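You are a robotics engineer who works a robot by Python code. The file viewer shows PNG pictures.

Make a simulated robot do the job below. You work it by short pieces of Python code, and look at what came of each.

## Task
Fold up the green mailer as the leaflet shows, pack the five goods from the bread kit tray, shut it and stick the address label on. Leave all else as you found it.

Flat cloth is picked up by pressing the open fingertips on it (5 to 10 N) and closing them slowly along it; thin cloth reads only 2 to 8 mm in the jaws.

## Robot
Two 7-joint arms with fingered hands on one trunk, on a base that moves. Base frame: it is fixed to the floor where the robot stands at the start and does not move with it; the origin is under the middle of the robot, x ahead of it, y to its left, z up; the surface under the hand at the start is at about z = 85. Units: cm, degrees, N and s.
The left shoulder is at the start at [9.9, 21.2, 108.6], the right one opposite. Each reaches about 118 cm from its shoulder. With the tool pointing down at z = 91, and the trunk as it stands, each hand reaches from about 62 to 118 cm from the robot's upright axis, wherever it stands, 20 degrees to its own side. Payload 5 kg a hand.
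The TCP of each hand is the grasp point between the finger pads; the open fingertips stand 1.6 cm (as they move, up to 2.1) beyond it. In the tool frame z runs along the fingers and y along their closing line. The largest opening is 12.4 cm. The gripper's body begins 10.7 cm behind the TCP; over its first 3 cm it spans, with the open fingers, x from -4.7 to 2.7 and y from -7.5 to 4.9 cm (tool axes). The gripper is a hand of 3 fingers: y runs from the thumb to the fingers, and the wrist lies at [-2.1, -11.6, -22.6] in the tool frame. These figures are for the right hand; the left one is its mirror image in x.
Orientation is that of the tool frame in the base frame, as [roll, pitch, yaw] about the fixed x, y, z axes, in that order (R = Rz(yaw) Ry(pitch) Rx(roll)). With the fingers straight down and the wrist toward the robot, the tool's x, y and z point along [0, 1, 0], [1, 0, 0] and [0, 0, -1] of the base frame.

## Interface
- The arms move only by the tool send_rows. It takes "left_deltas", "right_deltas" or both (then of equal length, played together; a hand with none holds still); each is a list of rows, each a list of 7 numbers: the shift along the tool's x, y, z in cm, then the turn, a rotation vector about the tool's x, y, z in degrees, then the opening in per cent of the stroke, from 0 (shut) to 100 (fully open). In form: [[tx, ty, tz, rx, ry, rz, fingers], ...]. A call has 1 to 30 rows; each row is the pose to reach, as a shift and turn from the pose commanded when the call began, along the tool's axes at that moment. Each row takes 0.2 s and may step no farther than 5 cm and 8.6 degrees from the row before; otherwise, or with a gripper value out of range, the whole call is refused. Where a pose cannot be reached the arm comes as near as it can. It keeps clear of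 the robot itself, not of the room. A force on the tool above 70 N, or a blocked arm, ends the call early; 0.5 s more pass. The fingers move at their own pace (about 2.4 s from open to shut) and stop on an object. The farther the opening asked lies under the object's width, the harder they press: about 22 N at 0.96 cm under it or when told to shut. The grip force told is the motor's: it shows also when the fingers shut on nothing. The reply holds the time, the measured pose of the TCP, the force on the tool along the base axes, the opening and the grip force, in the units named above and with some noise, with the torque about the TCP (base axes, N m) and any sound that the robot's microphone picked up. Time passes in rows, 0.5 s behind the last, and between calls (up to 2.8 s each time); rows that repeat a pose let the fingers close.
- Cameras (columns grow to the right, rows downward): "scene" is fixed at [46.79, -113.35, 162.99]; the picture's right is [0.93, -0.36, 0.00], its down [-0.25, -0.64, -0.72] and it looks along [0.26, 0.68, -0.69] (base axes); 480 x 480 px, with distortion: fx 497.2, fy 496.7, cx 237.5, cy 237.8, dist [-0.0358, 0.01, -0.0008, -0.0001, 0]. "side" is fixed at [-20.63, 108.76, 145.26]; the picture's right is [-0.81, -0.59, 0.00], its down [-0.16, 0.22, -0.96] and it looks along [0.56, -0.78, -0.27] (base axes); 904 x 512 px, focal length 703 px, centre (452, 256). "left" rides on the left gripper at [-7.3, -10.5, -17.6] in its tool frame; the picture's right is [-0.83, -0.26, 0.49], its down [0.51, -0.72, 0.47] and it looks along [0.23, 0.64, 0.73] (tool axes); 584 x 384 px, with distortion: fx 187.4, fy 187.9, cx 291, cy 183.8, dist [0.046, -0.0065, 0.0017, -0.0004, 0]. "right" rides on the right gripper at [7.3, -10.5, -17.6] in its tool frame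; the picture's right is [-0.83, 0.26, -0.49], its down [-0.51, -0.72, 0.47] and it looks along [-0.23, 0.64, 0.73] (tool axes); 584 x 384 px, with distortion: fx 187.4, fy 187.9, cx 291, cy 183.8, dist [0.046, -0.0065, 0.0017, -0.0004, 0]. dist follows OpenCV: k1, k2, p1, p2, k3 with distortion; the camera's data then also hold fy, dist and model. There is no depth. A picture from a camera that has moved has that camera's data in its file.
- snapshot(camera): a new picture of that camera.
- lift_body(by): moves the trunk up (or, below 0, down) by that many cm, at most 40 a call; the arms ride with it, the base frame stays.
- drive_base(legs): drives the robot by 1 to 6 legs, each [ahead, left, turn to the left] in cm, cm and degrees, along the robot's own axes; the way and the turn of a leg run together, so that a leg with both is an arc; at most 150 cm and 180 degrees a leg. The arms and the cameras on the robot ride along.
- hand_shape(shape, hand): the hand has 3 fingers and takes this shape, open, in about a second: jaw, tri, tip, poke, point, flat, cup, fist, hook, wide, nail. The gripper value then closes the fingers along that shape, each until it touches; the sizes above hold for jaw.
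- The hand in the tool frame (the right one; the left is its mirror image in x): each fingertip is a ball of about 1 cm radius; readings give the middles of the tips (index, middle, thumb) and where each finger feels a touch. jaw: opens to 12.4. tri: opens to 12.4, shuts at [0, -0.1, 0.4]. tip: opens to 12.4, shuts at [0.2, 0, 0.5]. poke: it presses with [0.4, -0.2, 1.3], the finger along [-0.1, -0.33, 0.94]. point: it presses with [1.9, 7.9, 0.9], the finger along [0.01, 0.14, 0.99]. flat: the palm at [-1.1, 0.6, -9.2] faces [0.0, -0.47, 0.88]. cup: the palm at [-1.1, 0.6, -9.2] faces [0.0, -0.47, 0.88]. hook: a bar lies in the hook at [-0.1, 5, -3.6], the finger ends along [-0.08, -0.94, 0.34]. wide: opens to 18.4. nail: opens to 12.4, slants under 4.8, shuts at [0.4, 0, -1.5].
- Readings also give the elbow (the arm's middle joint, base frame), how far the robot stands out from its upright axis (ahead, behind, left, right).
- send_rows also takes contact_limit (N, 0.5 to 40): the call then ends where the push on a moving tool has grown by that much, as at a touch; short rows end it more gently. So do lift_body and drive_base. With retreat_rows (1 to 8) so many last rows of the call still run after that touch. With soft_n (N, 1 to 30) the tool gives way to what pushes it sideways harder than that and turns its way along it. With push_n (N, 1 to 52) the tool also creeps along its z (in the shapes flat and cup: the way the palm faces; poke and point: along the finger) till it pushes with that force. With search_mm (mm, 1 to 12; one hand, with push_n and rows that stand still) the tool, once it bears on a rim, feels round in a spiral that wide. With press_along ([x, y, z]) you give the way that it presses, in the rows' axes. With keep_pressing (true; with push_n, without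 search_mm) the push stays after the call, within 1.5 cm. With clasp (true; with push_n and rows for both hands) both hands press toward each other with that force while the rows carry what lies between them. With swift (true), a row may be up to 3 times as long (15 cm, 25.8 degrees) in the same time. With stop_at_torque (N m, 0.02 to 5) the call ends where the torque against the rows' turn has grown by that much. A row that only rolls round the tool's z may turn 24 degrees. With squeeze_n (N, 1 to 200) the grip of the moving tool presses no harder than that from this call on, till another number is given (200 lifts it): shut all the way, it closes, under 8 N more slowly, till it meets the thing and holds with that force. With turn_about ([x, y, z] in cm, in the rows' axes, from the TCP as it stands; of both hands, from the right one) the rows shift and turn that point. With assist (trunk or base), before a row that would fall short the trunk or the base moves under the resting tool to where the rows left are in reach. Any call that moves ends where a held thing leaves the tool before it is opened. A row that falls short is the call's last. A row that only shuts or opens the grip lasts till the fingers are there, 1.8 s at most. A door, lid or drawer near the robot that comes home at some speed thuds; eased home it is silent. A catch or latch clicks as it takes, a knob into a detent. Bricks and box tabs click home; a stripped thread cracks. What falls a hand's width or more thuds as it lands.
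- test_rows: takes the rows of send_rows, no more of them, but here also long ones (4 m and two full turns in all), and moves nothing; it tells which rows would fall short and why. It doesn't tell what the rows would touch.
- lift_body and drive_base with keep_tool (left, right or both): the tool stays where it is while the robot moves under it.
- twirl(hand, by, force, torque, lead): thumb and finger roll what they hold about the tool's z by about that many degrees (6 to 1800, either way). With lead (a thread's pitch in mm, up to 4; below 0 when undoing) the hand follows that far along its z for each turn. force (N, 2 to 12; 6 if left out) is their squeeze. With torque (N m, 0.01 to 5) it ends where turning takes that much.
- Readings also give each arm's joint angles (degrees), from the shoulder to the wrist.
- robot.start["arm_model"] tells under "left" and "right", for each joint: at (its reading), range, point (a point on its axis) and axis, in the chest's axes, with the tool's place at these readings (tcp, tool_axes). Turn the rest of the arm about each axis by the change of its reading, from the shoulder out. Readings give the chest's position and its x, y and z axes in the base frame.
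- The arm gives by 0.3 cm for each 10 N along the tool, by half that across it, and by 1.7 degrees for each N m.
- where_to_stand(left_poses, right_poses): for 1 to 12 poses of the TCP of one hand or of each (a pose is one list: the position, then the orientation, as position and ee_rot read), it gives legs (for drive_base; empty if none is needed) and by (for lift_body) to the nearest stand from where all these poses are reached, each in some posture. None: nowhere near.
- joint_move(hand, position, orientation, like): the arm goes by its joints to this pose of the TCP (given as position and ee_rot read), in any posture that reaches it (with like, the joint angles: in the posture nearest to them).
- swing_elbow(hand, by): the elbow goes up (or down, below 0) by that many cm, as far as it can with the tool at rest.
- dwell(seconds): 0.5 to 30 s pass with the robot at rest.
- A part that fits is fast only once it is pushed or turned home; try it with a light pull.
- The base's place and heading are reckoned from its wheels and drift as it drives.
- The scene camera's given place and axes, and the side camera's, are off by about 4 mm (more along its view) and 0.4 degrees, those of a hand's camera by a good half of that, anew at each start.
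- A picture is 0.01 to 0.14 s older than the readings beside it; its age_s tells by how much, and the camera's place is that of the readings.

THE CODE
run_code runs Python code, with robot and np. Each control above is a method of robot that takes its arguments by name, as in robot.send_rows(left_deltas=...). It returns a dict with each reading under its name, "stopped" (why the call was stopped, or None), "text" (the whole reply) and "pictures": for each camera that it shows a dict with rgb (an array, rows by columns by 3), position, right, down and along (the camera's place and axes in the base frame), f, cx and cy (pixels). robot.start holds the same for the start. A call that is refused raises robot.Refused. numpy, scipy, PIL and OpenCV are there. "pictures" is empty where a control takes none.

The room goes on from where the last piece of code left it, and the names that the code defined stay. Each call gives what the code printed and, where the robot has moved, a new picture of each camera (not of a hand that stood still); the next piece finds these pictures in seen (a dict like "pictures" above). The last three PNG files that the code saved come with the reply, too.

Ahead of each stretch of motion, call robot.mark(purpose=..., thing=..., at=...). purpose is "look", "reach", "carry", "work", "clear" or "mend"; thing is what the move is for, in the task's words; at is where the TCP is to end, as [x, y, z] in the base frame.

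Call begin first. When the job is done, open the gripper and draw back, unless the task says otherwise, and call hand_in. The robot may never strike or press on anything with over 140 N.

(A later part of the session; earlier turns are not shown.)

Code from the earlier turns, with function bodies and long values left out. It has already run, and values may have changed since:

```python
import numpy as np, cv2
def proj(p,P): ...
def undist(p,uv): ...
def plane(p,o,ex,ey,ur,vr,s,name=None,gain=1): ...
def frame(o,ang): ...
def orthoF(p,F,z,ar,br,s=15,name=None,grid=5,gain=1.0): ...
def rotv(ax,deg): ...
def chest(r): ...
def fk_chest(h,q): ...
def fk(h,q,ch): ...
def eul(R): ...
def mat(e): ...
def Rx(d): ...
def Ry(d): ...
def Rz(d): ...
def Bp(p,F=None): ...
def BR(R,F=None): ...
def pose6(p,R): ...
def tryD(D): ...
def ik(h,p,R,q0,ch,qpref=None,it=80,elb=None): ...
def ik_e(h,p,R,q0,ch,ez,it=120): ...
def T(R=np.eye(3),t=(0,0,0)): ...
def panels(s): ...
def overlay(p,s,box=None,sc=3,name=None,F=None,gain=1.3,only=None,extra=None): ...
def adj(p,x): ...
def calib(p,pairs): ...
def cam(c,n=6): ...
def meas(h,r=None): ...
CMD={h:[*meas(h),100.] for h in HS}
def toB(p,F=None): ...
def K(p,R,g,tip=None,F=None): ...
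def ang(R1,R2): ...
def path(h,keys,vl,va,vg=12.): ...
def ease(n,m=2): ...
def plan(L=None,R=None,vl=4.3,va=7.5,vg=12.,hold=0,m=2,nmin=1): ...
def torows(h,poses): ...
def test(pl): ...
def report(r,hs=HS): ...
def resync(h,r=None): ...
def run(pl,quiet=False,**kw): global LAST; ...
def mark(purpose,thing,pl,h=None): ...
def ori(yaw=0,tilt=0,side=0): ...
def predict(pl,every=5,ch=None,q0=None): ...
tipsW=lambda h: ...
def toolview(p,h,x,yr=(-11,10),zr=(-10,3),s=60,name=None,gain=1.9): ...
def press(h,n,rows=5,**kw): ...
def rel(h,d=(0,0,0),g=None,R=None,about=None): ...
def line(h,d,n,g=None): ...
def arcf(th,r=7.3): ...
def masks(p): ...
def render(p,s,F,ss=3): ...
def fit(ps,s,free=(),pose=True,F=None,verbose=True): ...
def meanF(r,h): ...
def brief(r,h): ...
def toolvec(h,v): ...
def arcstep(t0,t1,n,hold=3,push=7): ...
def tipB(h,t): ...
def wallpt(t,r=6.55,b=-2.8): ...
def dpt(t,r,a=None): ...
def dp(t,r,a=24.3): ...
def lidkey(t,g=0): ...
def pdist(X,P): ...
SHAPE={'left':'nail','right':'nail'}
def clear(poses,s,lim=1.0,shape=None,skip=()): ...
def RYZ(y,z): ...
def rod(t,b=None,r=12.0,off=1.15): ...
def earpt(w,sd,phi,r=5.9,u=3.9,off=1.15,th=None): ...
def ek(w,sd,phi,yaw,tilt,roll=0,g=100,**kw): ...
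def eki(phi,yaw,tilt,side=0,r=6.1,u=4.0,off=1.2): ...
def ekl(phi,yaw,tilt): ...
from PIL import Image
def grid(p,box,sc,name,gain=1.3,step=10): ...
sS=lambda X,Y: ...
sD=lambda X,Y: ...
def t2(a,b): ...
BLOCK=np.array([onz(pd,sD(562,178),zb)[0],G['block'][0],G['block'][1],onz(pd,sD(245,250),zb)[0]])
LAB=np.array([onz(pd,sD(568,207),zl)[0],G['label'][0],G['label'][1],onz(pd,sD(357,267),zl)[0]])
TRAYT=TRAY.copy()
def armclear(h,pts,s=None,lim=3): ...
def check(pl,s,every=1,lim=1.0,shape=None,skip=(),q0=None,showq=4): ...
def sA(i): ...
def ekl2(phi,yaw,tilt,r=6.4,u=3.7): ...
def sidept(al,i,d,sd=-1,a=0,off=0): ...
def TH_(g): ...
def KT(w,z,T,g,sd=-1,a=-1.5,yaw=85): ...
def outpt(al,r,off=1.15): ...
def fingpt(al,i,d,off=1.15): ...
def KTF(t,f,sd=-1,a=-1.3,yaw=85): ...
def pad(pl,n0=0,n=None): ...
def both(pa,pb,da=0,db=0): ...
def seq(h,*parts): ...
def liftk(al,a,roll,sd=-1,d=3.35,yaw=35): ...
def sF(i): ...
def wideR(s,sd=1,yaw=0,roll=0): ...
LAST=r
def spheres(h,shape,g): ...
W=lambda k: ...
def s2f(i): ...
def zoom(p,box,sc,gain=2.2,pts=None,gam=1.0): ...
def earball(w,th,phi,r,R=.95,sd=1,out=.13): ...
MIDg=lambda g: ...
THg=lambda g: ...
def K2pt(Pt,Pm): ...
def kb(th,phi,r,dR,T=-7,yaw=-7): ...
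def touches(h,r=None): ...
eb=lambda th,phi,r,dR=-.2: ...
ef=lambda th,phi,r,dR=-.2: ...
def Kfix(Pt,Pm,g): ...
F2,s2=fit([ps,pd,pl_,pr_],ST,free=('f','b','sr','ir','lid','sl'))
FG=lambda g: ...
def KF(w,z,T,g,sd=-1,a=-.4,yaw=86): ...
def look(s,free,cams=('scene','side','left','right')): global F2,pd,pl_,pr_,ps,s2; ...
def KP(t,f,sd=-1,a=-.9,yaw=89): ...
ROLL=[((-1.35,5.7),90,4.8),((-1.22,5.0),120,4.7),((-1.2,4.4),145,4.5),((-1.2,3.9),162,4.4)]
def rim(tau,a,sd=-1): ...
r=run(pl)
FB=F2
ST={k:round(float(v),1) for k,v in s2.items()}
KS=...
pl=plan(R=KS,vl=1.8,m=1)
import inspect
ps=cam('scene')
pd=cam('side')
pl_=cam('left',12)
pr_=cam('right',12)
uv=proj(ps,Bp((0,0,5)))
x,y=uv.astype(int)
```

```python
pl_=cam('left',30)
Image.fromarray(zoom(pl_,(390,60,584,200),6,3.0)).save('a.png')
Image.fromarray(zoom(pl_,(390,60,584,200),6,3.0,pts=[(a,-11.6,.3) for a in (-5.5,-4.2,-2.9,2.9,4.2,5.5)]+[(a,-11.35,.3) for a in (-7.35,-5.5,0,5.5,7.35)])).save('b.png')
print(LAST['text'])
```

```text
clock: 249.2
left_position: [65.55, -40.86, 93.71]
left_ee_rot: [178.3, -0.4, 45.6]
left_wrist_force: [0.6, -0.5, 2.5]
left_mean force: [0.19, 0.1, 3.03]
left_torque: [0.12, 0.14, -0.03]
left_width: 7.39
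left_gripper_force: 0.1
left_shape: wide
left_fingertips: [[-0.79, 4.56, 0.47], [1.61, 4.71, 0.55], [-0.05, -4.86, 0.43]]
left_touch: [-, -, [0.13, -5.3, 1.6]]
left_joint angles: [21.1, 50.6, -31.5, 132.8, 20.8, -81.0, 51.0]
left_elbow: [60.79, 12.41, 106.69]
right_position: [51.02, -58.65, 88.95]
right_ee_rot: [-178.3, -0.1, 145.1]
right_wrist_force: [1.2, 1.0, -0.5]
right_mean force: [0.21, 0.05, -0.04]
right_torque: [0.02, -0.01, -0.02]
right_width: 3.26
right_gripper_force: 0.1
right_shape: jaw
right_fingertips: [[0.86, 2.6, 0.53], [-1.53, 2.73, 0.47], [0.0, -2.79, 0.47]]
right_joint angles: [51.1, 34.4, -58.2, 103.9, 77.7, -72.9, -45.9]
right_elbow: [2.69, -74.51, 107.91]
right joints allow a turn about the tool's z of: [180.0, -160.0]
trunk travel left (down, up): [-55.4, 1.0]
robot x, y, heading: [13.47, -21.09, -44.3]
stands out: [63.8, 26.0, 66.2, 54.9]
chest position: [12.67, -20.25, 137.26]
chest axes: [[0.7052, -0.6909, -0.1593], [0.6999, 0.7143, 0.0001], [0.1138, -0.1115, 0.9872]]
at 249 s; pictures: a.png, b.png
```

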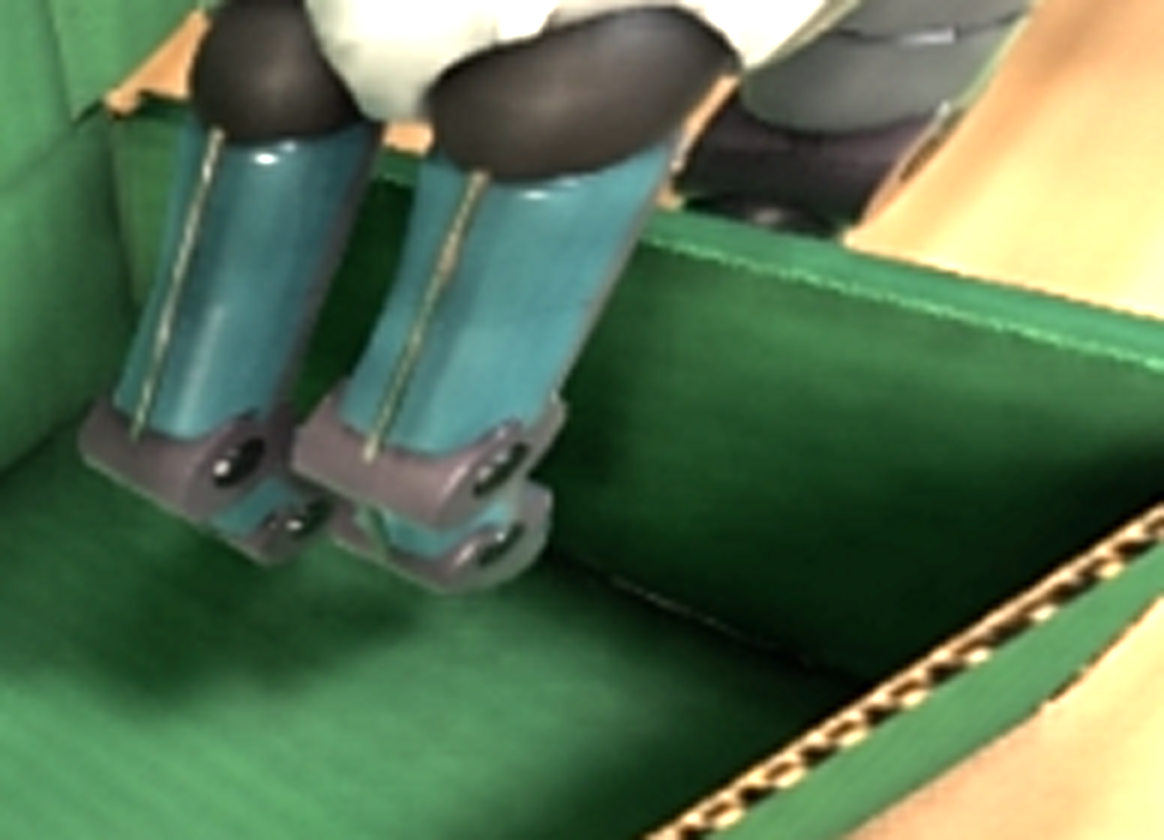

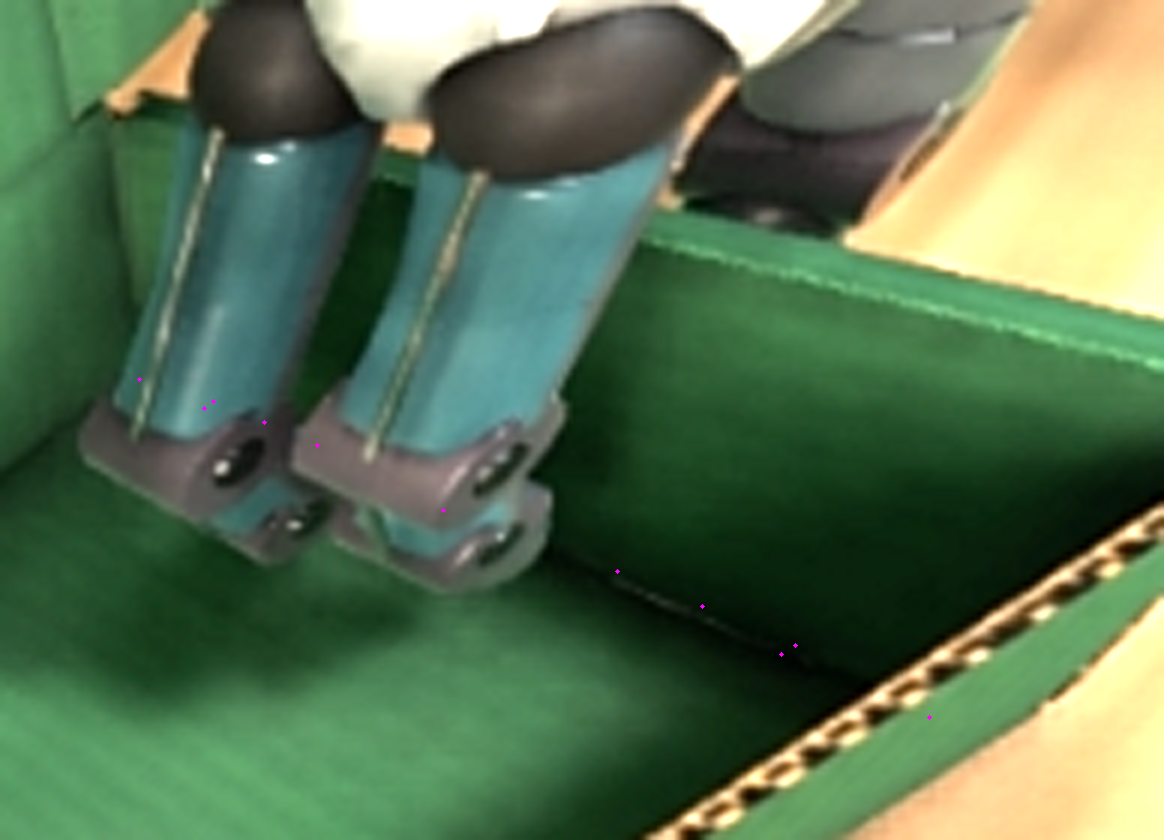

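```python
STD=('clock','left_position','left_ee_rot','left_wrist_force','left_torque','left_width','left_gripper_force','left_shape','left_fingertips','left_joint','left_elbow','right_position','right_ee_rot','right_wrist_force','right_torque','right_width','right_gripper_force','right_shape','right_fingertips','right_joint','right_elbow','trunk travel','robot x','stands out','chest ','left_mean','right_mean','left_touch','right_touch','right joints','left joints')
LOG=[]
def run(pl,quiet=False,**kw):
    global LAST
    n=len(next(iter(pl.values()))); k=int(np.ceil(n/30)); edges=np.linspace(0,n,k+1).astype(int)
    for i0,i1 in zip(edges,edges[1:]):
        r=robot.send_rows(**{h+'_deltas':torows(h,v[i0:i1]) for h,v in pl.items()},**kw); LAST=r; LOG.append(r['text'])
        if quiet or i1<n:
            for l in r['text'].split('\n'):
                if not l.startswith(STD): print('   !!',l)
        for h,v in pl.items():
            CMD[h]=list(v[i1-1]); p,R=meas(h)
            if r['stopped'] or 'push_n' in kw or 'soft_n' in kw or (np.linalg.norm(p-CMD[h][0])>0.6 and np.linalg.norm(r[h+'_wrist_force'])<4): resync(h)
        if r['stopped']: break
    if not quiet: report(r)
    return r
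mark('work','right side wall: press its top down',pl)
r=run(pl,quiet=True)
print(r['right_wrist_force'],r['stopped'])
r=press('right',22,rows=8,press_along=toolvec('right',(0,0,-1)))
touches('right')
```

```text
[-0.2, 0.4, 5.0] None
t 253.0 stopped: None
left tcp [ 0.79 11.09  8.83] lag [-0.01  0.05  0.29] 0.7 F [1.2 0.7 3.4] w 7.69 gf 0.0 elb [-32.  53.  21.] q [21, 50, -32, 133, 21, -81, 51]
   tips [[-0.79, 4.56, 0.47], [1.61, 4.71, 0.55], [0.0, -4.83, 0.42]] box [[5.14, 9.47, 8.48], [5.73, 11.81, 8.42], [-3.94, 11.98, 8.28]]
right tcp [ -0.78 -14.26   9.07] lag [-0.04 -0.    0.67] 0.0 F [-2.6  0.1 22.4] w 3.5 gf 0.0 elb [-33. -54.  25.] q [53, 37, -55, 106, 84, -75, -48]
   tips [[0.97, 2.81, 0.48], [-1.59, 2.53, 0.3], [0.0, -2.79, 0.47]] box [[-1.75, -11.45, 8.62], [0.81, -11.72, 8.83], [-0.77, -17.04, 8.56]]
   >> left_mean force: [1.62, -1.1, 4.96]
   >> left_touch: [-, -, [0.13, -5.43, 1.63]]
   >> right_mean force: [-0.54, 1.03, 19.65]
   >> right_touch: [-, [-1.0, 2.17, 1.46], -]
   >> right joints allow a turn about the tool's z of: [130.0, -150.0]
   >> heard: click, click
mid ball [  0.81 -11.72   8.83] touch-ball [-0.58 -0.34 -1.17]
meanF [-1.02  0.56 19.65]
at 253 s; pictures: scene, right, left, side
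```

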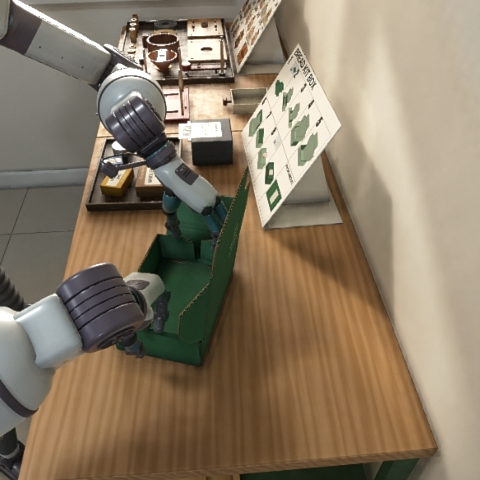

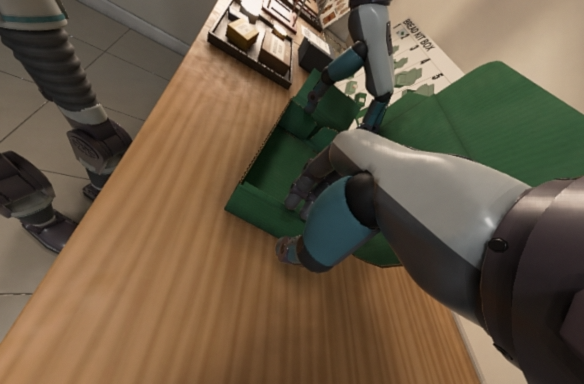

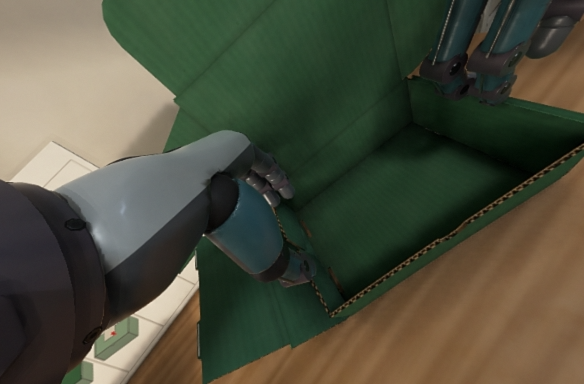

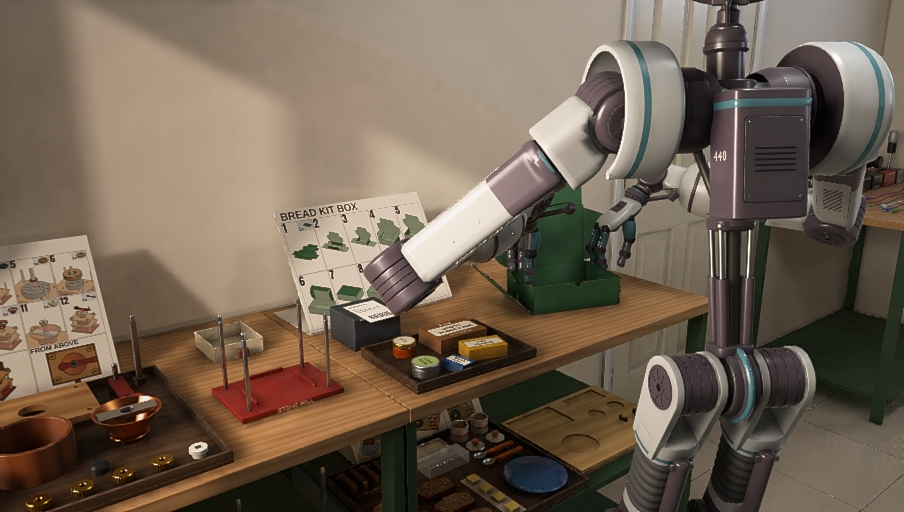

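```python
look(ST,['f','b','lid','sl','il','dr','bl','fl'])
print(F2['o'],FB['o'],np.degrees(np.arctan2(F2['R'][1,0],F2['R'][0,0])),np.degrees(np.arctan2(FB['R'][1,0],FB['R'][0,0])),s2)
print('block',[toB(x).round(1).tolist() for x in BLOCK]); print('tray',[toB(x).round(1).tolist() for x in TRAYT]); print('lab',[toB(x).round(1).tolist() for x in LAB])
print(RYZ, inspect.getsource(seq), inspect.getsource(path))
overlay(pl_,s2,None,2,'c.png',F=F2)
```

```text
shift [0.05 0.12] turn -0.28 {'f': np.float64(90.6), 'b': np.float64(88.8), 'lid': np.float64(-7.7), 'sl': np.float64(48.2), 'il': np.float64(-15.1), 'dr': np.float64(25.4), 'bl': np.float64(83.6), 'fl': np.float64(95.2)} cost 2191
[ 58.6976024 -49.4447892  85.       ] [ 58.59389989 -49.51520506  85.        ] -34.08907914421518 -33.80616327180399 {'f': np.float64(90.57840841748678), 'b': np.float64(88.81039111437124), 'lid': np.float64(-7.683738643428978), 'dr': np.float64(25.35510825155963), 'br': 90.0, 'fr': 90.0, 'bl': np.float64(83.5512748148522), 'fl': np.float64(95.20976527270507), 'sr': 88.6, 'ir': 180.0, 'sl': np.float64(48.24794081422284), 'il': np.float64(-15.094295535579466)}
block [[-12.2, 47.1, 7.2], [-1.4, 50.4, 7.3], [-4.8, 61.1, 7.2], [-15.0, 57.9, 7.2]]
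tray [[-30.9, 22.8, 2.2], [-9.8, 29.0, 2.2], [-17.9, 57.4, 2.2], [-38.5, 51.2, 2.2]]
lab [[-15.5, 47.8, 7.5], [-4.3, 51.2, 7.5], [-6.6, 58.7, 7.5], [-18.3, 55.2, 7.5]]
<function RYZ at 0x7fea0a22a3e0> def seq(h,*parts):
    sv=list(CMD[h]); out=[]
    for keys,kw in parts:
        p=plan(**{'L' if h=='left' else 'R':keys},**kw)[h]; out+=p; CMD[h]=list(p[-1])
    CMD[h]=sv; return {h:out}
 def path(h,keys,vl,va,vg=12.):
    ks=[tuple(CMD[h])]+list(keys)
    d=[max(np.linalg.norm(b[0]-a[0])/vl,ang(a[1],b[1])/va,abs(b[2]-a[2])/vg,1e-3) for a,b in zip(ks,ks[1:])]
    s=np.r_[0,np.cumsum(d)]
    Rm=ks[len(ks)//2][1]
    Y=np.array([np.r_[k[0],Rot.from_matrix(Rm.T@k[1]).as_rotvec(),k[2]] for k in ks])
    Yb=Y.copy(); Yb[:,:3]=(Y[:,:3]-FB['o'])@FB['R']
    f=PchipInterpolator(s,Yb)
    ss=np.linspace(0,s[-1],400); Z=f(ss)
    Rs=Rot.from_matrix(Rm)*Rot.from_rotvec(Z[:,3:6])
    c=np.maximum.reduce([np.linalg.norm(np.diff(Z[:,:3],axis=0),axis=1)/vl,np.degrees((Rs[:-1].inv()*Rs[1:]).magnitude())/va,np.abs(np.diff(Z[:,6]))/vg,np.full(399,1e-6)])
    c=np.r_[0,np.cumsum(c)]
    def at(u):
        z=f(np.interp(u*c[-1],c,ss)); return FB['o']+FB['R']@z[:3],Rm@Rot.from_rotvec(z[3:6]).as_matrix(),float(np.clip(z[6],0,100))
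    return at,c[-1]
at 253 s; pictures: c.png
```

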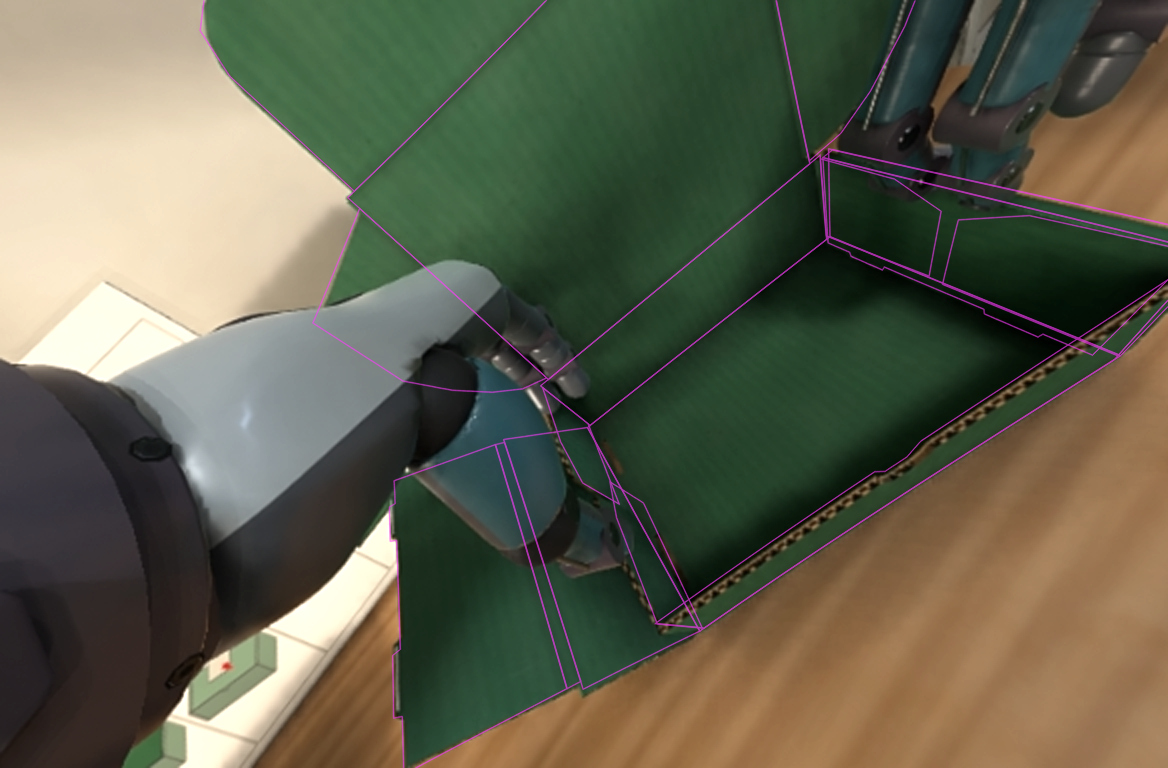

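```python
ST.update(f=90.6,b=88.5,lid=-7.5,dr=25.4,sl=48.5,il=-6)
def ypt(R):
    Rb=FB['R'].T@R; y=Rb[:,1]; return np.degrees(np.arctan2(y[1],y[0])), np.degrees(np.arccos(-Rb[2,2]))
print(ypt(CMD['left'][1]), toB(CMD['left'][0]))
KL=lambda w,z,T,g,a=-.4,yaw=86: W(KF(w,z,T,g,1,a,yaw))
gw=40.6
KS=[K((.3,11.5,11.3),ori(-11,1),gw),K((-1.2,16,14.3),ori(-45,6),36),KL(-7.5,15.3,14,45,a=-.4,yaw=76),KL(-12.2,14.6,30,45,yaw=84),KL(-13.3,12.2,41,45),KL(-11.9,10.9,45,45),KL(-9.8,11.5,48,45),KL(-8.3,12.3,51,45),KL(*fingpt(70,0,6.1),54,45)]
pl=plan(L=KS,vl=4,va=7.5,vg=6)
q=check(pl,ST,1,1.2,showq=2)
```

```text
(np.float64(-10.715921320926173), np.float64(2.1211888159593935)) [ 0.79891964 11.03965241  8.54057642]
0  l[ 0.6 11.2  9.8] g41  q[21, 51, -31, 134, 22, -82, 51] elb[-33.  53.  22.] | 
1  l[-0.  12.  12.1] g40  | 
2  l[-0.5 13.  13.1] g39  q[20, 59, -26, 136, 33, -74, 45] elb[-33.  57.  27.] | 
3  l[-0.7 13.8 13.6] g39  | 
4  l[-1.  14.6 14. ] g38  q[17, 68, -24, 135, 44, -58, 31] elb[-35.  61.  33.] | 
5  l[-1.1 15.5 14.2] g36  | 
6  l[-1.3 16.7 14.4] g35  q[15, 77, -25, 132, 61, -43, 11] elb[-36.  64.  40.] | 
7  l[-1.4 18.1 14.6] g34  | 
8  l[-1.5 19.7 14.7] g32  q[15, 84, -26, 126, 91, -33, -25] elb[-36.  65.  46.] | 
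9  l[-1.6 21.5 14.8] g31  | 
10  l[-1.6 23.9 14.8] g30  q[9, 88, -24, 118, 129, -36, -70] elb[-37.  65.  49.] | 
11  l[-1.4 26.1 14.3] g30  | 
12  l[-1.1 27.6 13.4] g30  q[5, 87, -24, 106, 158, -48, -104] elb[-37.  65.  48.] | 
13  l[-1.  28.4 11.8] g30  | 
14  l[-1.  28.1  9.3] g30  q[5, 76, -25, 95, 164, -62, -114] elb[-38.  64.  38.] | l.idxtip/il:1.2
15  l[-0.9 24.5  9.2] g30 l.arm0/block:2.5 | l.midtip/il:0.2
16  l[-0.9 22.  10.1] g30 l.arm0/block:2.3 q[6, 67, -22, 96, 164, -63, -114] elb[-39.  62.  32.] | 
17  l[-0.9 20.7 10.3] g30 l.arm0/block:2.5 q[6, 66, -22, 96, 164, -62, -114] elb[-39.  61.  31.] |
at 253 s; pictures: none, as the robot has not moved
```

```python
am=robot.start['arm_model']['left']
print({k:(v if k in('tcp',) else None) for k,v in am.items()} if isinstance(am,dict) else am)
try: print([j['range'] for j in am['joints']])
except Exception as e: print(am)
KS=[K((.3,11.5,11.3),ori(-11,1),gw),K((-1.2,16,14.3),ori(-45,6),36),KL(-7.5,15.3,14,45,a=-.4,yaw=76),KL(-12.2,14.6,28,45,yaw=84),KL(-13.4,12.2,38,45),KL(-12.1,10.8,42,45),KL(-9.8,11.4,45,45),KL(-8.3,12.3,47,45),KL(*fingpt(70,0,6.1),50,45)]
pl=plan(L=KS,vl=4,va=7.5,vg=6)
test(pl)
```

```text
{'at': None, 'range': None, 'point': None, 'axis': None, 'slides': None, 'tcp': [60.77, -0.44, 42.99], 'tool_axes': None}
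{'at': [112.1, 12.5, -39.83, 93.91, 36.0, -115.17, 44.93], 'range': [[-66.0, 170.0], [-23.0, 147.0], [-147.0, 147.0], [2.0, 144.0], [-164.0, 164.0], [-115.0, 115.0], [-172.0, 172.0]], 'point': [[2.0, 12.79, 0.0], [2.0, 21.17, 0.0], [14.98, 24.28, 5.27], [44.7, 29.28, 20.31], [44.77, 20.88, 32.23], [38.11, 1.7, 54.35], [43.37, 1.7, 52.76]], 'axis': [[0.0, -1.0, 0.0], [-0.3762, 0.0, 0.9266], [-0.9046, -0.2165, -0.3672], [0.395, -0.7497, -0.5309], [0.2217, 0.6386, -0.7369], [-0.2045, -0.7084, -0.6755], [-0.9572, 0.0004, 0.2894]], 'slides': [False, False, False, False, False, False, False], 'tcp': [60.77, -0.44, 42.99], 'tool_axes': [[0.0002, 1.0, -0.0007], [0.8072, 0.0002, 0.5903], [0.5903, -0.0007, -0.8072]]}
n 18 test: every row is in reach
left fingertips at the last pose, as now bent (base frame): [[67.0, -34.3, 99.0], [69.0, -35.5, 99.1], [70.7, -29.2, 91.9]]
at 253 s; pictures: scene, side
```

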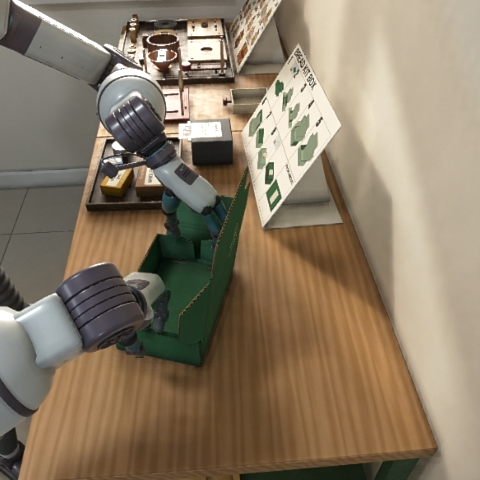

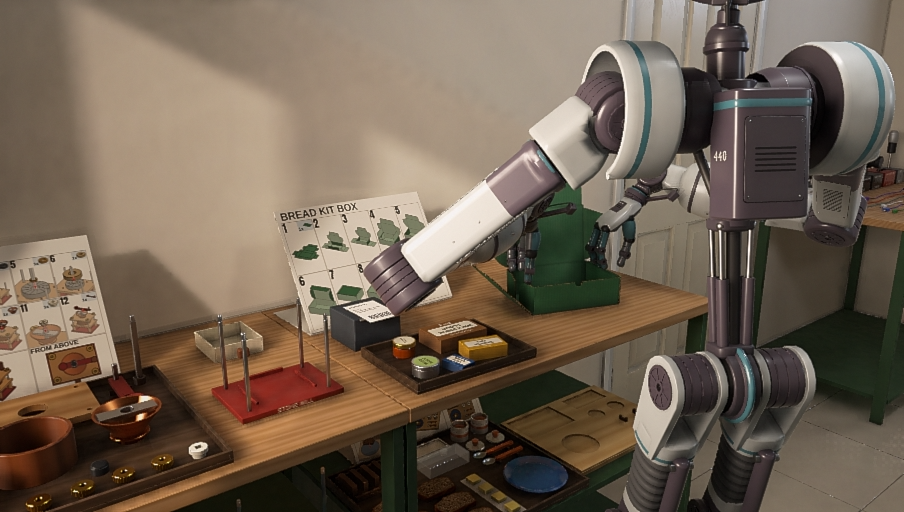

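```python
KS2=KS+[KL(*fingpt(86,5,5.7),51,45),KL(*fingpt(90,30,5.3),50,45),KL(*fingpt(90,55,5.0),46,45),KL(*fingpt(90,66,5.0),43,45)]
pa=plan(L=KS[:6],vl=4,va=7.5,vg=6)
pl=seq('left',(KS[:6],dict(vl=4,va=7.5,vg=6)),(KS2[6:],dict(vl=1.6,va=4,vg=6)))
n1=len(pa['left'])
def Sf(i):
    if i<n1: return ST
    p,R,g=pl['left'][i]; f=toB(p+R@(FG(g/.674)*[-1,1,1])); w,z=12.2-f[1],f[2]
    best=None
    for al,ii in [(a,-5) for a in np.arange(48,86)]+[(86+min(4,k/5),k) for k in np.arange(-5,100)]:
        for d in np.arange(4,7.2,.2):
            e=np.hypot(*(np.subtract(fingpt(al,ii,d),(w,z))))
            if best is None or e<best[0]: best=(e,al,ii)
    return dict(ST,sl=best[1],il=best[2],bl=90,fl=90)
q=check(pl,Sf,1,1.0,showq=3)
```

```text
0  l[ 0.6 11.2  9.8] g41  q[21, 51, -31, 134, 22, -82, 51] elb[-33.  53.  22.] | 
1  l[-0.  12.  12.1] g40  | 
2  l[-0.5 13.  13.1] g39  | 
3  l[-0.7 13.8 13.6] g39  q[19, 63, -25, 136, 38, -67, 38] elb[-34.  59.  30.] | 
4  l[-1.  14.6 14. ] g38  | 
5  l[-1.1 15.5 14.2] g36  | 
6  l[-1.3 16.7 14.4] g35  q[15, 77, -24, 132, 60, -43, 12] elb[-36.  64.  40.] | 
7  l[-1.4 18.1 14.6] g34  | 
8  l[-1.5 19.6 14.7] g32  | 
9  l[-1.6 21.5 14.8] g31  q[13, 86, -25, 123, 109, -33, -46] elb[-37.  65.  48.] | 
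10  l[-1.6 23.8 14.9] g30  | 
11  l[-1.4 26.2 14.3] g30  | 
12  l[-1.1 27.9 13.3] g30  q[5, 87, -24, 106, 157, -48, -103] elb[-37.  65.  48.] | 
13  l[-1.  28.7 11.3] g30  | 
14  l[-1.  28.4  9.5] g30  | 
15  l[-1.  27.4  8.7] g30  q[6, 75, -25, 95, 162, -61, -113] elb[-38.  64.  38.] | l.idxtip/il:0.3
16  l[-1.  26.9  8.7] g30  | l.idxtip/il:0.0
17  l[-1.  25.9  8.9] g30  | l.idxtip/il:0.1
18  l[-1.  24.5  9.3] g30  q[7, 72, -25, 97, 163, -60, -113] elb[-38.  63.  36.] | l.idxtip/il:-0.0
19  l[-1.  23.1 10. ] g30  | l.idxtip/il:0.0
20  l[-0.9 21.7 10.4] g30  | l.idxtip/il:-0.1
21  l[-0.9 20.2 10.7] g30  q[8, 69, -25, 99, 163, -58, -113] elb[-38.  62.  33.] | l.idxtip/il:-0.1
22  l[-0.9 18.7 11. ] g30  | l.idxtip/il:-0.1
23  l[-0.9 17.2 11.3] g30  | l.idxtip/il:0.0
24  l[-0.9 15.7 11.3] g30  q[11, 66, -27, 102, 161, -54, -110] elb[-37.  61.  31.] | l.idxtip/il:-0.1
25  l[-0.9 14.2 11.1] g30  | l.idxtip/il:0.1
26  l[-0.9 12.8 10.7] g30  | l.idxtip/il:0.1
27  l[-1.  11.6  9.8] g30  q[16, 65, -33, 105, 154, -48, -105] elb[-35.  60.  30.] | l.thtip/sl:0.6 l.thtip/tl:0.7 l.idxtip/il:0.1
28  l[-1.  11.   9.2] g30  | l.thtip/fl:0.4 l.thtip/sl:0.1 l.thtip/tl:0.5 l.idxtip/il:0.1
29  l[-1.  10.8  9. ] g30  q[19, 65, -36, 106, 150, -45, -101] elb[-35.  60.  31.] | l.thtip/fl:0.3 l.thtip/sl:-0.0 l.thtip/tl:0.5 l.idxtip/il:0.1
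at 253 s; pictures: none, as the robot has not moved
```

```python
pa={'left':pl['left'][:n1]}; pb={'left':pl['left'][n1:]}
mark('reach','left side wall',pa); r=run(pa,quiet=True); report(r)
if not r['stopped'] and np.linalg.norm(r['left_wrist_force'])<5 and r['right_wrist_force'][2]>8:
    mark('work','left side wall: raise it and roll the inner wall over',pb); r=run(pb); touches('left')
```

```text
t 256.9 stopped: None
left tcp [-1.   27.37  9.14] lag [-0.04 -0.    0.47] 0.1 F [-0.7  3.5  3.3] w 5.55 gf 0.0 elb [-41.  62.  33.] q [-2, 67, -9, 96, 150, -64, -104]
   tips [[-0.76, 3.63, 0.55], [1.54, 3.79, 0.42], [-0.03, -3.9, 0.35]] box [[-1.54, 24.26, 11.16], [0.75, 24.4, 11.36], [-1.23, 30.03, 6.27]]
right tcp [ -0.62 -14.26   9.16] lag [ 0.12 -0.01  0.76] 0.2 F [-1.2 -4.1 22.6] w 3.55 gf 0.2 elb [-32. -54.  25.] q [53, 37, -55, 106, 84, -75, -48]
   tips [[0.93, 2.71, 0.5], [-1.63, 2.88, 0.47], [0.0, -2.79, 0.47]] box [[-1.55, -11.55, 8.68], [1.01, -11.38, 8.75], [-0.62, -17.05, 8.65]]
   >> left_touch: [[-1.23, 3.79, 1.51], -, -]
   >> right_touch: [-, [-1.0, 2.5, 1.68], -]
   >> left joints allow a turn about the tool's z of: [110.0, -80.0]
t 260.2 stopped: None
left tcp [-0.61 11.03  9.31] lag [0.36 0.28 0.32] 0.6 F [-1.3  5.3  0.7] w 5.57 gf 3.0 elb [-39.  56.  23.] q [8, 53, -14, 106, 129, -54, -86]
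   tips [[-0.78, 3.84, 0.59], [1.63, 3.81, 0.41], [-0.12, -3.56, 0.33]] box [[-1.14, 7.76, 11.47], [1.25, 8.09, 11.59], [-0.9, 13.42, 6.66]]
right tcp [ -0.72 -14.06   9.08] lag [0.02 0.19 0.68] 0.1 F [-0.5 -0.9 19.4] w 3.47 gf 0.0 elb [-32. -54.  25.] q [53, 37, -55, 106, 84, -74, -48]
   tips [[0.93, 2.71, 0.5], [-1.61, 2.72, 0.49], [0.0, -2.79, 0.47]] box [[-1.64, -11.35, 8.61], [0.89, -11.34, 8.66], [-0.71, -16.85, 8.57]]
   >> left_touch: [[-1.35, 4.12, 1.56], [0.99, 3.54, 1.42], [-0.1, -3.0, 0.89]]
   >> right_touch: [-, [-0.94, 2.38, 1.49], -]
   >> left joints allow a turn about the tool's z of: [130.0, -50.0]
idx ball [-1.14  7.76 11.47] touch-ball [-0.5  -0.9  -0.53]
mid ball [ 1.25  8.09 11.59] touch-ball [-0.6  -0.53 -0.93]
th ball [-0.9  13.42  6.66] touch-ball [ 0.08 -0.79 -0.03]
meanF None
at 260 s; pictures: scene, left, side
```

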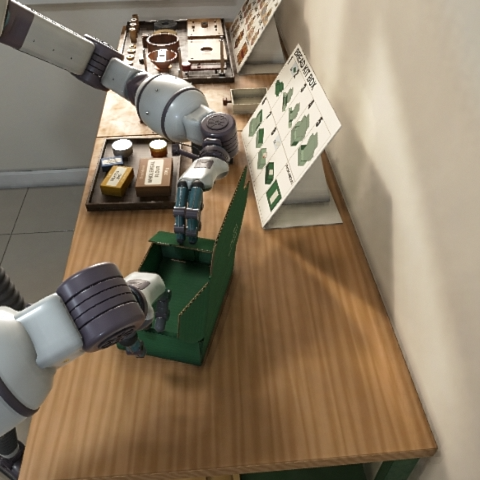

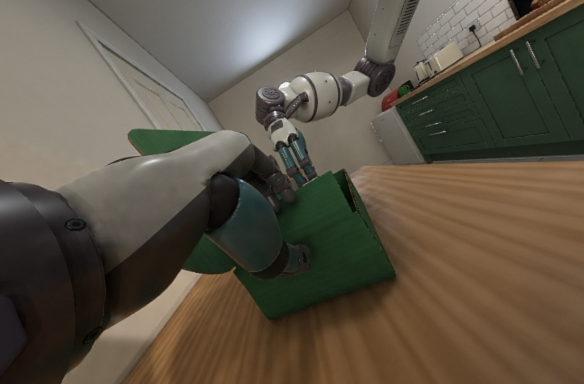

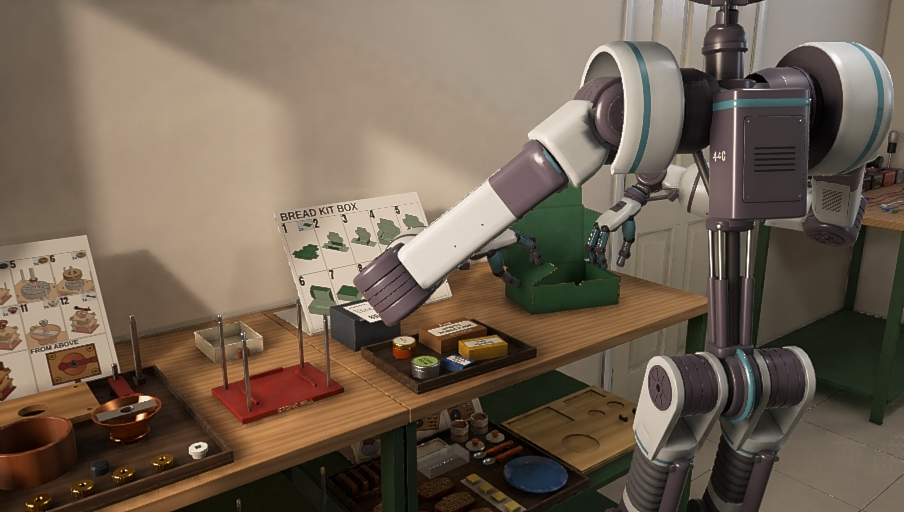

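```python
ST.update(sl=90,il=64,bl=90,fl=90)
look(ST,['f','b','lid','sl','il','dr'])
print(s2)
a=overlay(pd,s2,(480,170,660,330),6,None,F=F2,gain=1.8); Image.fromarray(a).save('a.png')
overlay(ps,s2,(100,150,280,380),4,'b.png',F=F2)
overlay(pr_,s2,(180,30,480,300),3,'c.png',F=F2,gain=1.8)
```

```text
shift [ 0.28 -0.01] turn -0.39 {'f': np.float64(90.6), 'b': np.float64(93.2), 'lid': np.float64(-11.9), 'sl': np.float64(89.9), 'il': np.float64(64.4), 'dr': np.float64(25.8)} cost 2694
{'f': np.float64(90.55398815994029), 'b': np.float64(93.18645522021671), 'lid': np.float64(-11.929811268272658), 'dr': np.float64(25.813610087803795), 'br': 90.0, 'fr': 90.0, 'bl': 90, 'fl': 90, 'sr': 88.6, 'ir': 180.0, 'sl': np.float64(89.85748310402423), 'il': np.float64(64.44892350201955)}
at 260 s; pictures: a.png, b.png, c.png
```

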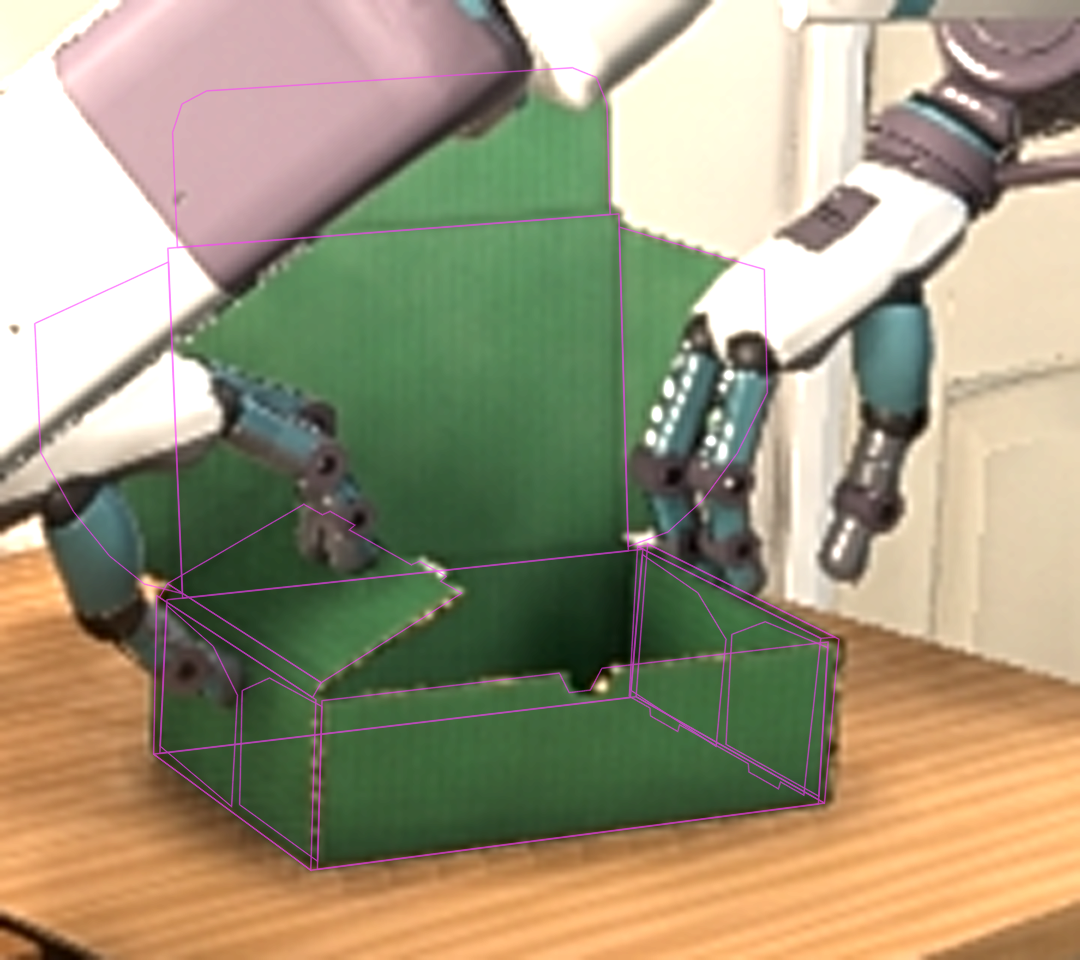

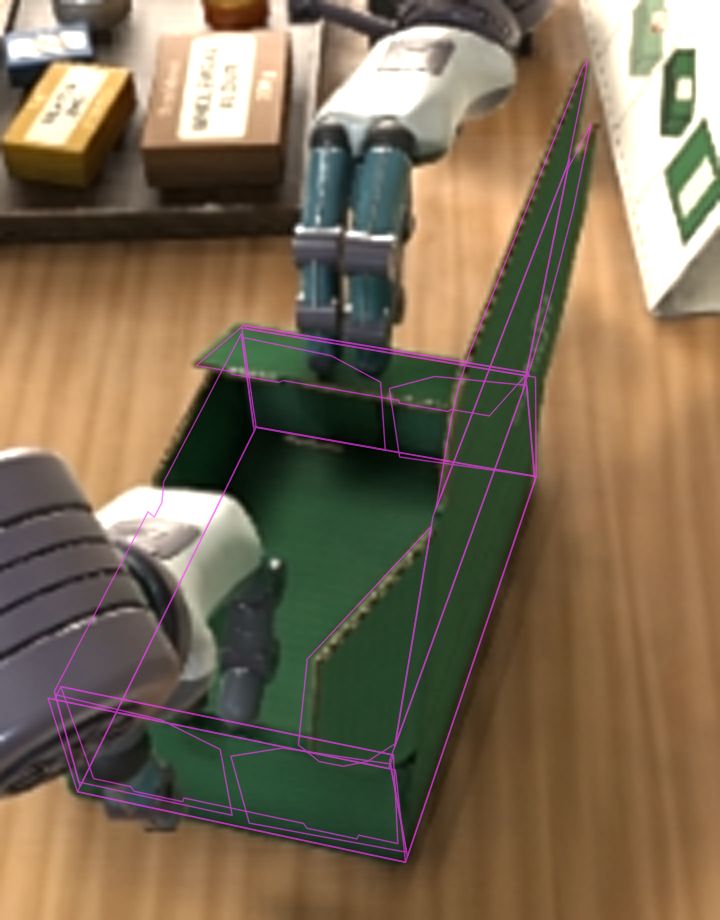

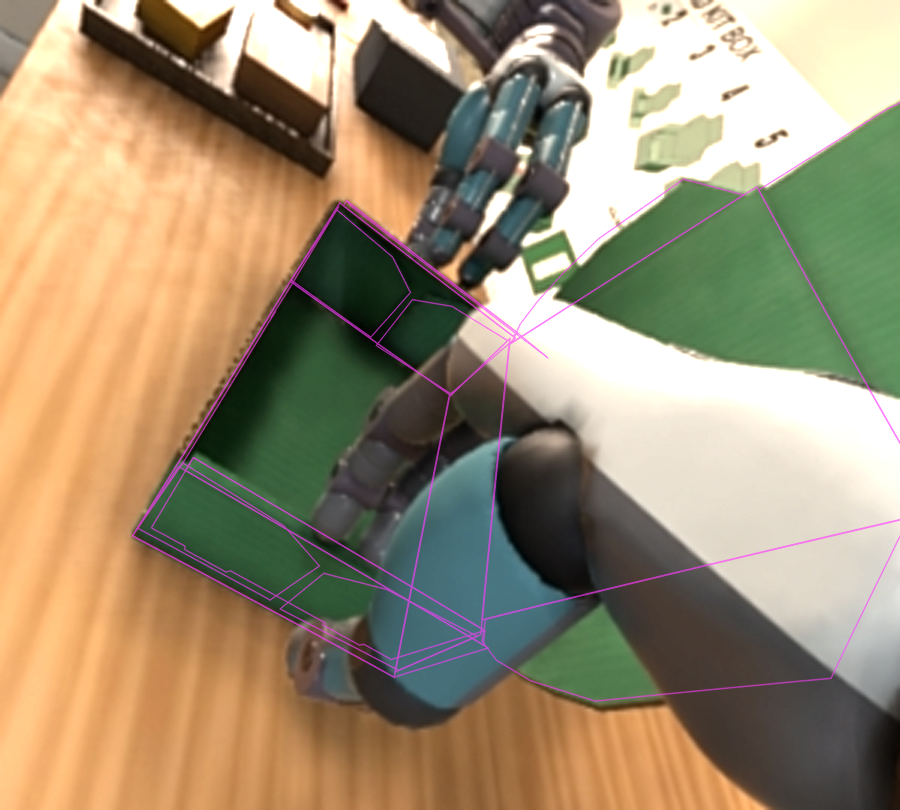

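```python
print(ROLL)
ST.update(b=90,lid=-9,sl=90,il=64)
KS=[W(KP(t,fingpt(90,i,d,1.22),1,a=-.75,yaw=88)) for t,i,d in ROLL]
for k in KS: print(toB(k[0]).round(2),np.round(ypt(k[1]),1),round(k[2]/.674,1))
pl=plan(L=KS,vl=1.2,va=4,vg=3.2)
def Sf(i):
    p,R,g=pl['left'][i]; f=toB(p+R@(FG(g/.674)*[-1,1,1])); w,z=12.2-f[1],f[2]
    e,ii=min((np.hypot(*(np.subtract(fingpt(90,ii,d,1.22),(w,z)))),ii) for ii in range(60,181) for d in np.arange(3.5,6,.1))
    return dict(ST,il=ii)
q=check(pl,Sf,1,1.0,showq=3); test(pl)
```

```text
[((-1.35, 5.7), 90, 4.8), ((-1.22, 5.0), 120, 4.7), ((-1.2, 4.4), 145, 4.5), ((-1.2, 3.9), 162, 4.4)]
[-1.22 10.41  7.92] [-88.   27.9] 44.8
[-1.22 10.23  6.27] [-88.   13.5] 38.0
[-1.19 10.66  5.06] [-88.    3.4] 28.0
[-1.18 11.13  4.35] [-88.    1.3] 19.4
0  l[-1.  10.7  8.9] g30  q[8, 53, -15, 107, 128, -54, -85] elb[-39.  56.  23.] | l.thtip/fl:0.3 l.thtip/sl:-0.0 l.thtip/tl:0.5 l.idxtip/il:0.2
1  l[-1.1 10.7  8.8] g30  | l.thtip/fl:0.3 l.thtip/sl:0.0 l.thtip/tl:0.6 l.idxtip/il:0.2
2  l[-1.1 10.6  8.5] g30  | l.thtip/fl:0.4 l.thtip/sl:0.1 l.thtip/tl:0.7 l.idxtip/il:0.2
3  l[-1.2 10.5  8.2] g30  q[14, 58, -22, 110, 119, -51, -76] elb[-36.  57.  26.] | l.thtip/fl:0.5 l.thtip/sl:0.2 l.th1/tl:0.8 l.idxtip/il:0.2
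4  l[-1.2 10.4  7.9] g30  | l.thtip/fl:0.5 l.thtip/sl:0.2 l.th1/tl:0.8 l.midtip/il:0.3
5  l[-1.2 10.3  7.5] g30  | l.thtip/fl:0.6 l.thtip/sl:0.3 l.th1/tl:0.8 l.midtip/il:0.2
6  l[-1.2 10.3  7. ] g28  q[22, 61, -31, 113, 105, -50, -62] elb[-33.  58.  28.] | l.thtip/fl:0.5 l.thtip/sl:0.2 l.th1/tl:0.8 l.midtip/il:0.2
7  l[-1.2 10.2  6.5] g27  | l.thtip/fl:0.4 l.thtip/sl:0.1 l.th1/tl:0.6 l.midtip/il:0.2
8  l[-1.2 10.3  6.1] g25  | l.thtip/fl:0.3 l.thtip/sl:0.0 l.th1/tl:0.5 l.midtip/il:0.2
9  l[-1.2 10.4  5.6] g22  q[29, 60, -38, 115, 90, -55, -48] elb[-30.  57.  29.] | l.thtip/fl:0.3 l.thtip/sl:0.0 l.th1/tl:0.4 l.midtip/il:0.2
10  l[-1.2 10.6  5.1] g19  | l.thtip/fl:0.3 l.thtip/sl:0.0 l.th1/tl:0.2 l.midtip/il:0.1
11  l[-1.2 10.9  4.7] g16  | l.thtip/fl:0.3 l.thtip/sl:-0.0 l.th1/tl:0.1 l.midtip/il:0.2
12  l[-1.2 11.   4.5] g14  q[33, 59, -41, 116, 82, -61, -41] elb[-28.  56.  29.] | l.th1/fl:0.3 l.th1/sl:-0.0 l.th1/tl:0.0 l.midtip/il:0.1
13  l[-1.2 11.1  4.4] g13  q[33, 59, -42, 116, 81, -62, -40] elb[-28.  56.  29.] | l.th1/fl:0.2 l.th1/bl:1.0 l.th1/sl:-0.1 l.th1/tl:0.0 l.midtip/il:0.1
n 14 test: every row is in reach
left fingertips at the last pose, as now bent (base frame): [[61.0, -42.6, 89.0], [63.1, -43.7, 89.1], [65.6, -36.5, 89.4]]
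at 260 s; pictures: scene, side
```

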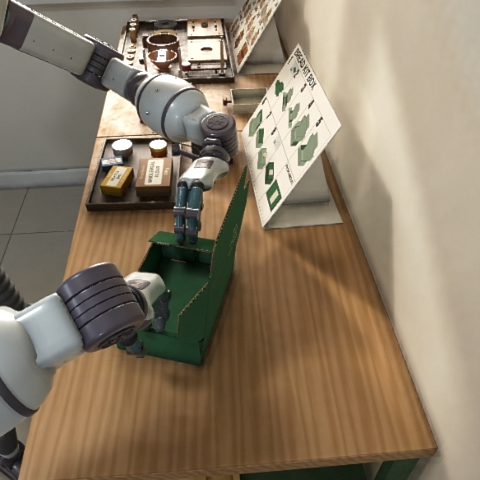

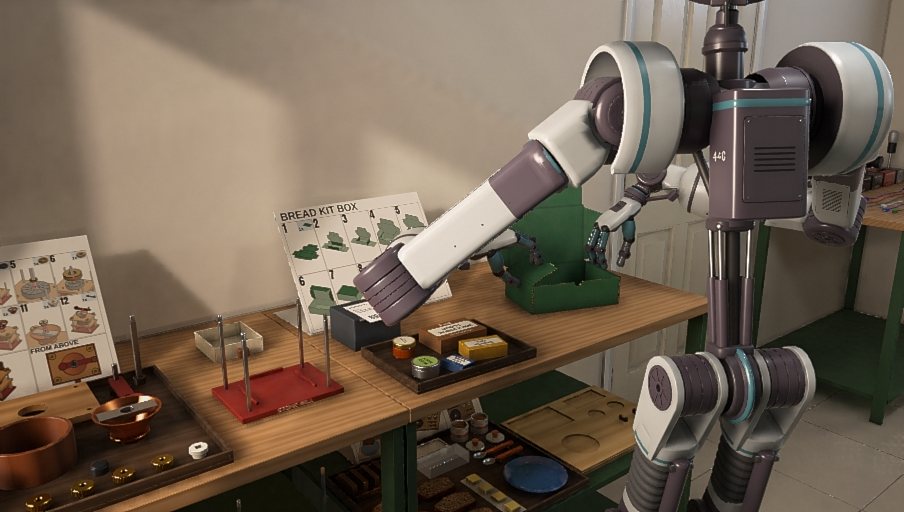

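```python
def quant(pl,step=None):
    out={}
    for h,v in pl.items():
        st=step or (1.8 if SHAPE[h]=='wide' else 2.6); g=CMD[h][2]; o=[]
        for p,R,x in v:
            if abs(x-g)>=st: g=x
            o.append((p,R,g))
        out[h]=o
    return out
pl=quant(pl); print([round(k[2],1) for k in pl['left']])
mark('work','left side wall: roll the inner wall down',pl); r=run(pl,squeeze_n=200); touches('left')
```

```text
[30.3, 30.3, 30.3, 30.3, 30.3, 30.3, 28.3, 28.3, 24.8, 22.4, 19.4, 16.2, 14.2, 14.2]
t 263.6 stopped: stopped in row 14 (left hand): the held thing left the tool; the commanded pose is now the measured one
left tcp [-1.05 11.07  4.8 ] lag [0. 0. 0.] 0.0 F [-0.5 -0.7  0.9] w 4.79 gf 4.9 elb [-28.  56.  29.] q [34, 59, -42, 116, 81, -62, -40]
   tips [[-0.82, 3.5, 0.49], [1.67, 3.43, 0.37], [-0.08, -2.86, 0.33]] box [[-1.73, 7.55, 4.22], [0.75, 7.72, 4.35], [-1.25, 13.93, 4.54]]
right tcp [ -0.52 -14.23   9.34] lag [0.22 0.02 0.94] 0.5 F [-1.8 -0.   6. ] w 3.37 gf 0.1 elb [-33. -54.  25.] q [53, 37, -55, 106, 84, -74, -48]
   tips [[0.93, 2.71, 0.5], [-1.57, 3.11, 0.8], [0.0, -2.79, 0.47]] box [[-1.45, -11.51, 8.89], [1.06, -11.11, 8.64], [-0.51, -17.01, 8.81]]
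   >> left_touch: [-, [2.19, 3.3, 1.53], [-0.16, -1.91, 0.31]]
   >> right_touch: [-, [-1.01, 2.9, 1.85], -]
   >> left joints allow a turn about the tool's z of: [170.0, -180.0]
   >> stopped in row 14 (left hand): the held thing left the tool; the commanded pose is now the measured one
mid ball [0.75 7.72 4.35] touch-ball [ 0.51  0.18 -1.16]
th ball [-1.25 13.93  4.54] touch-ball [-0.04 -0.95 -0.  ]
meanF None
at 264 s; pictures: scene, right, left, side
```

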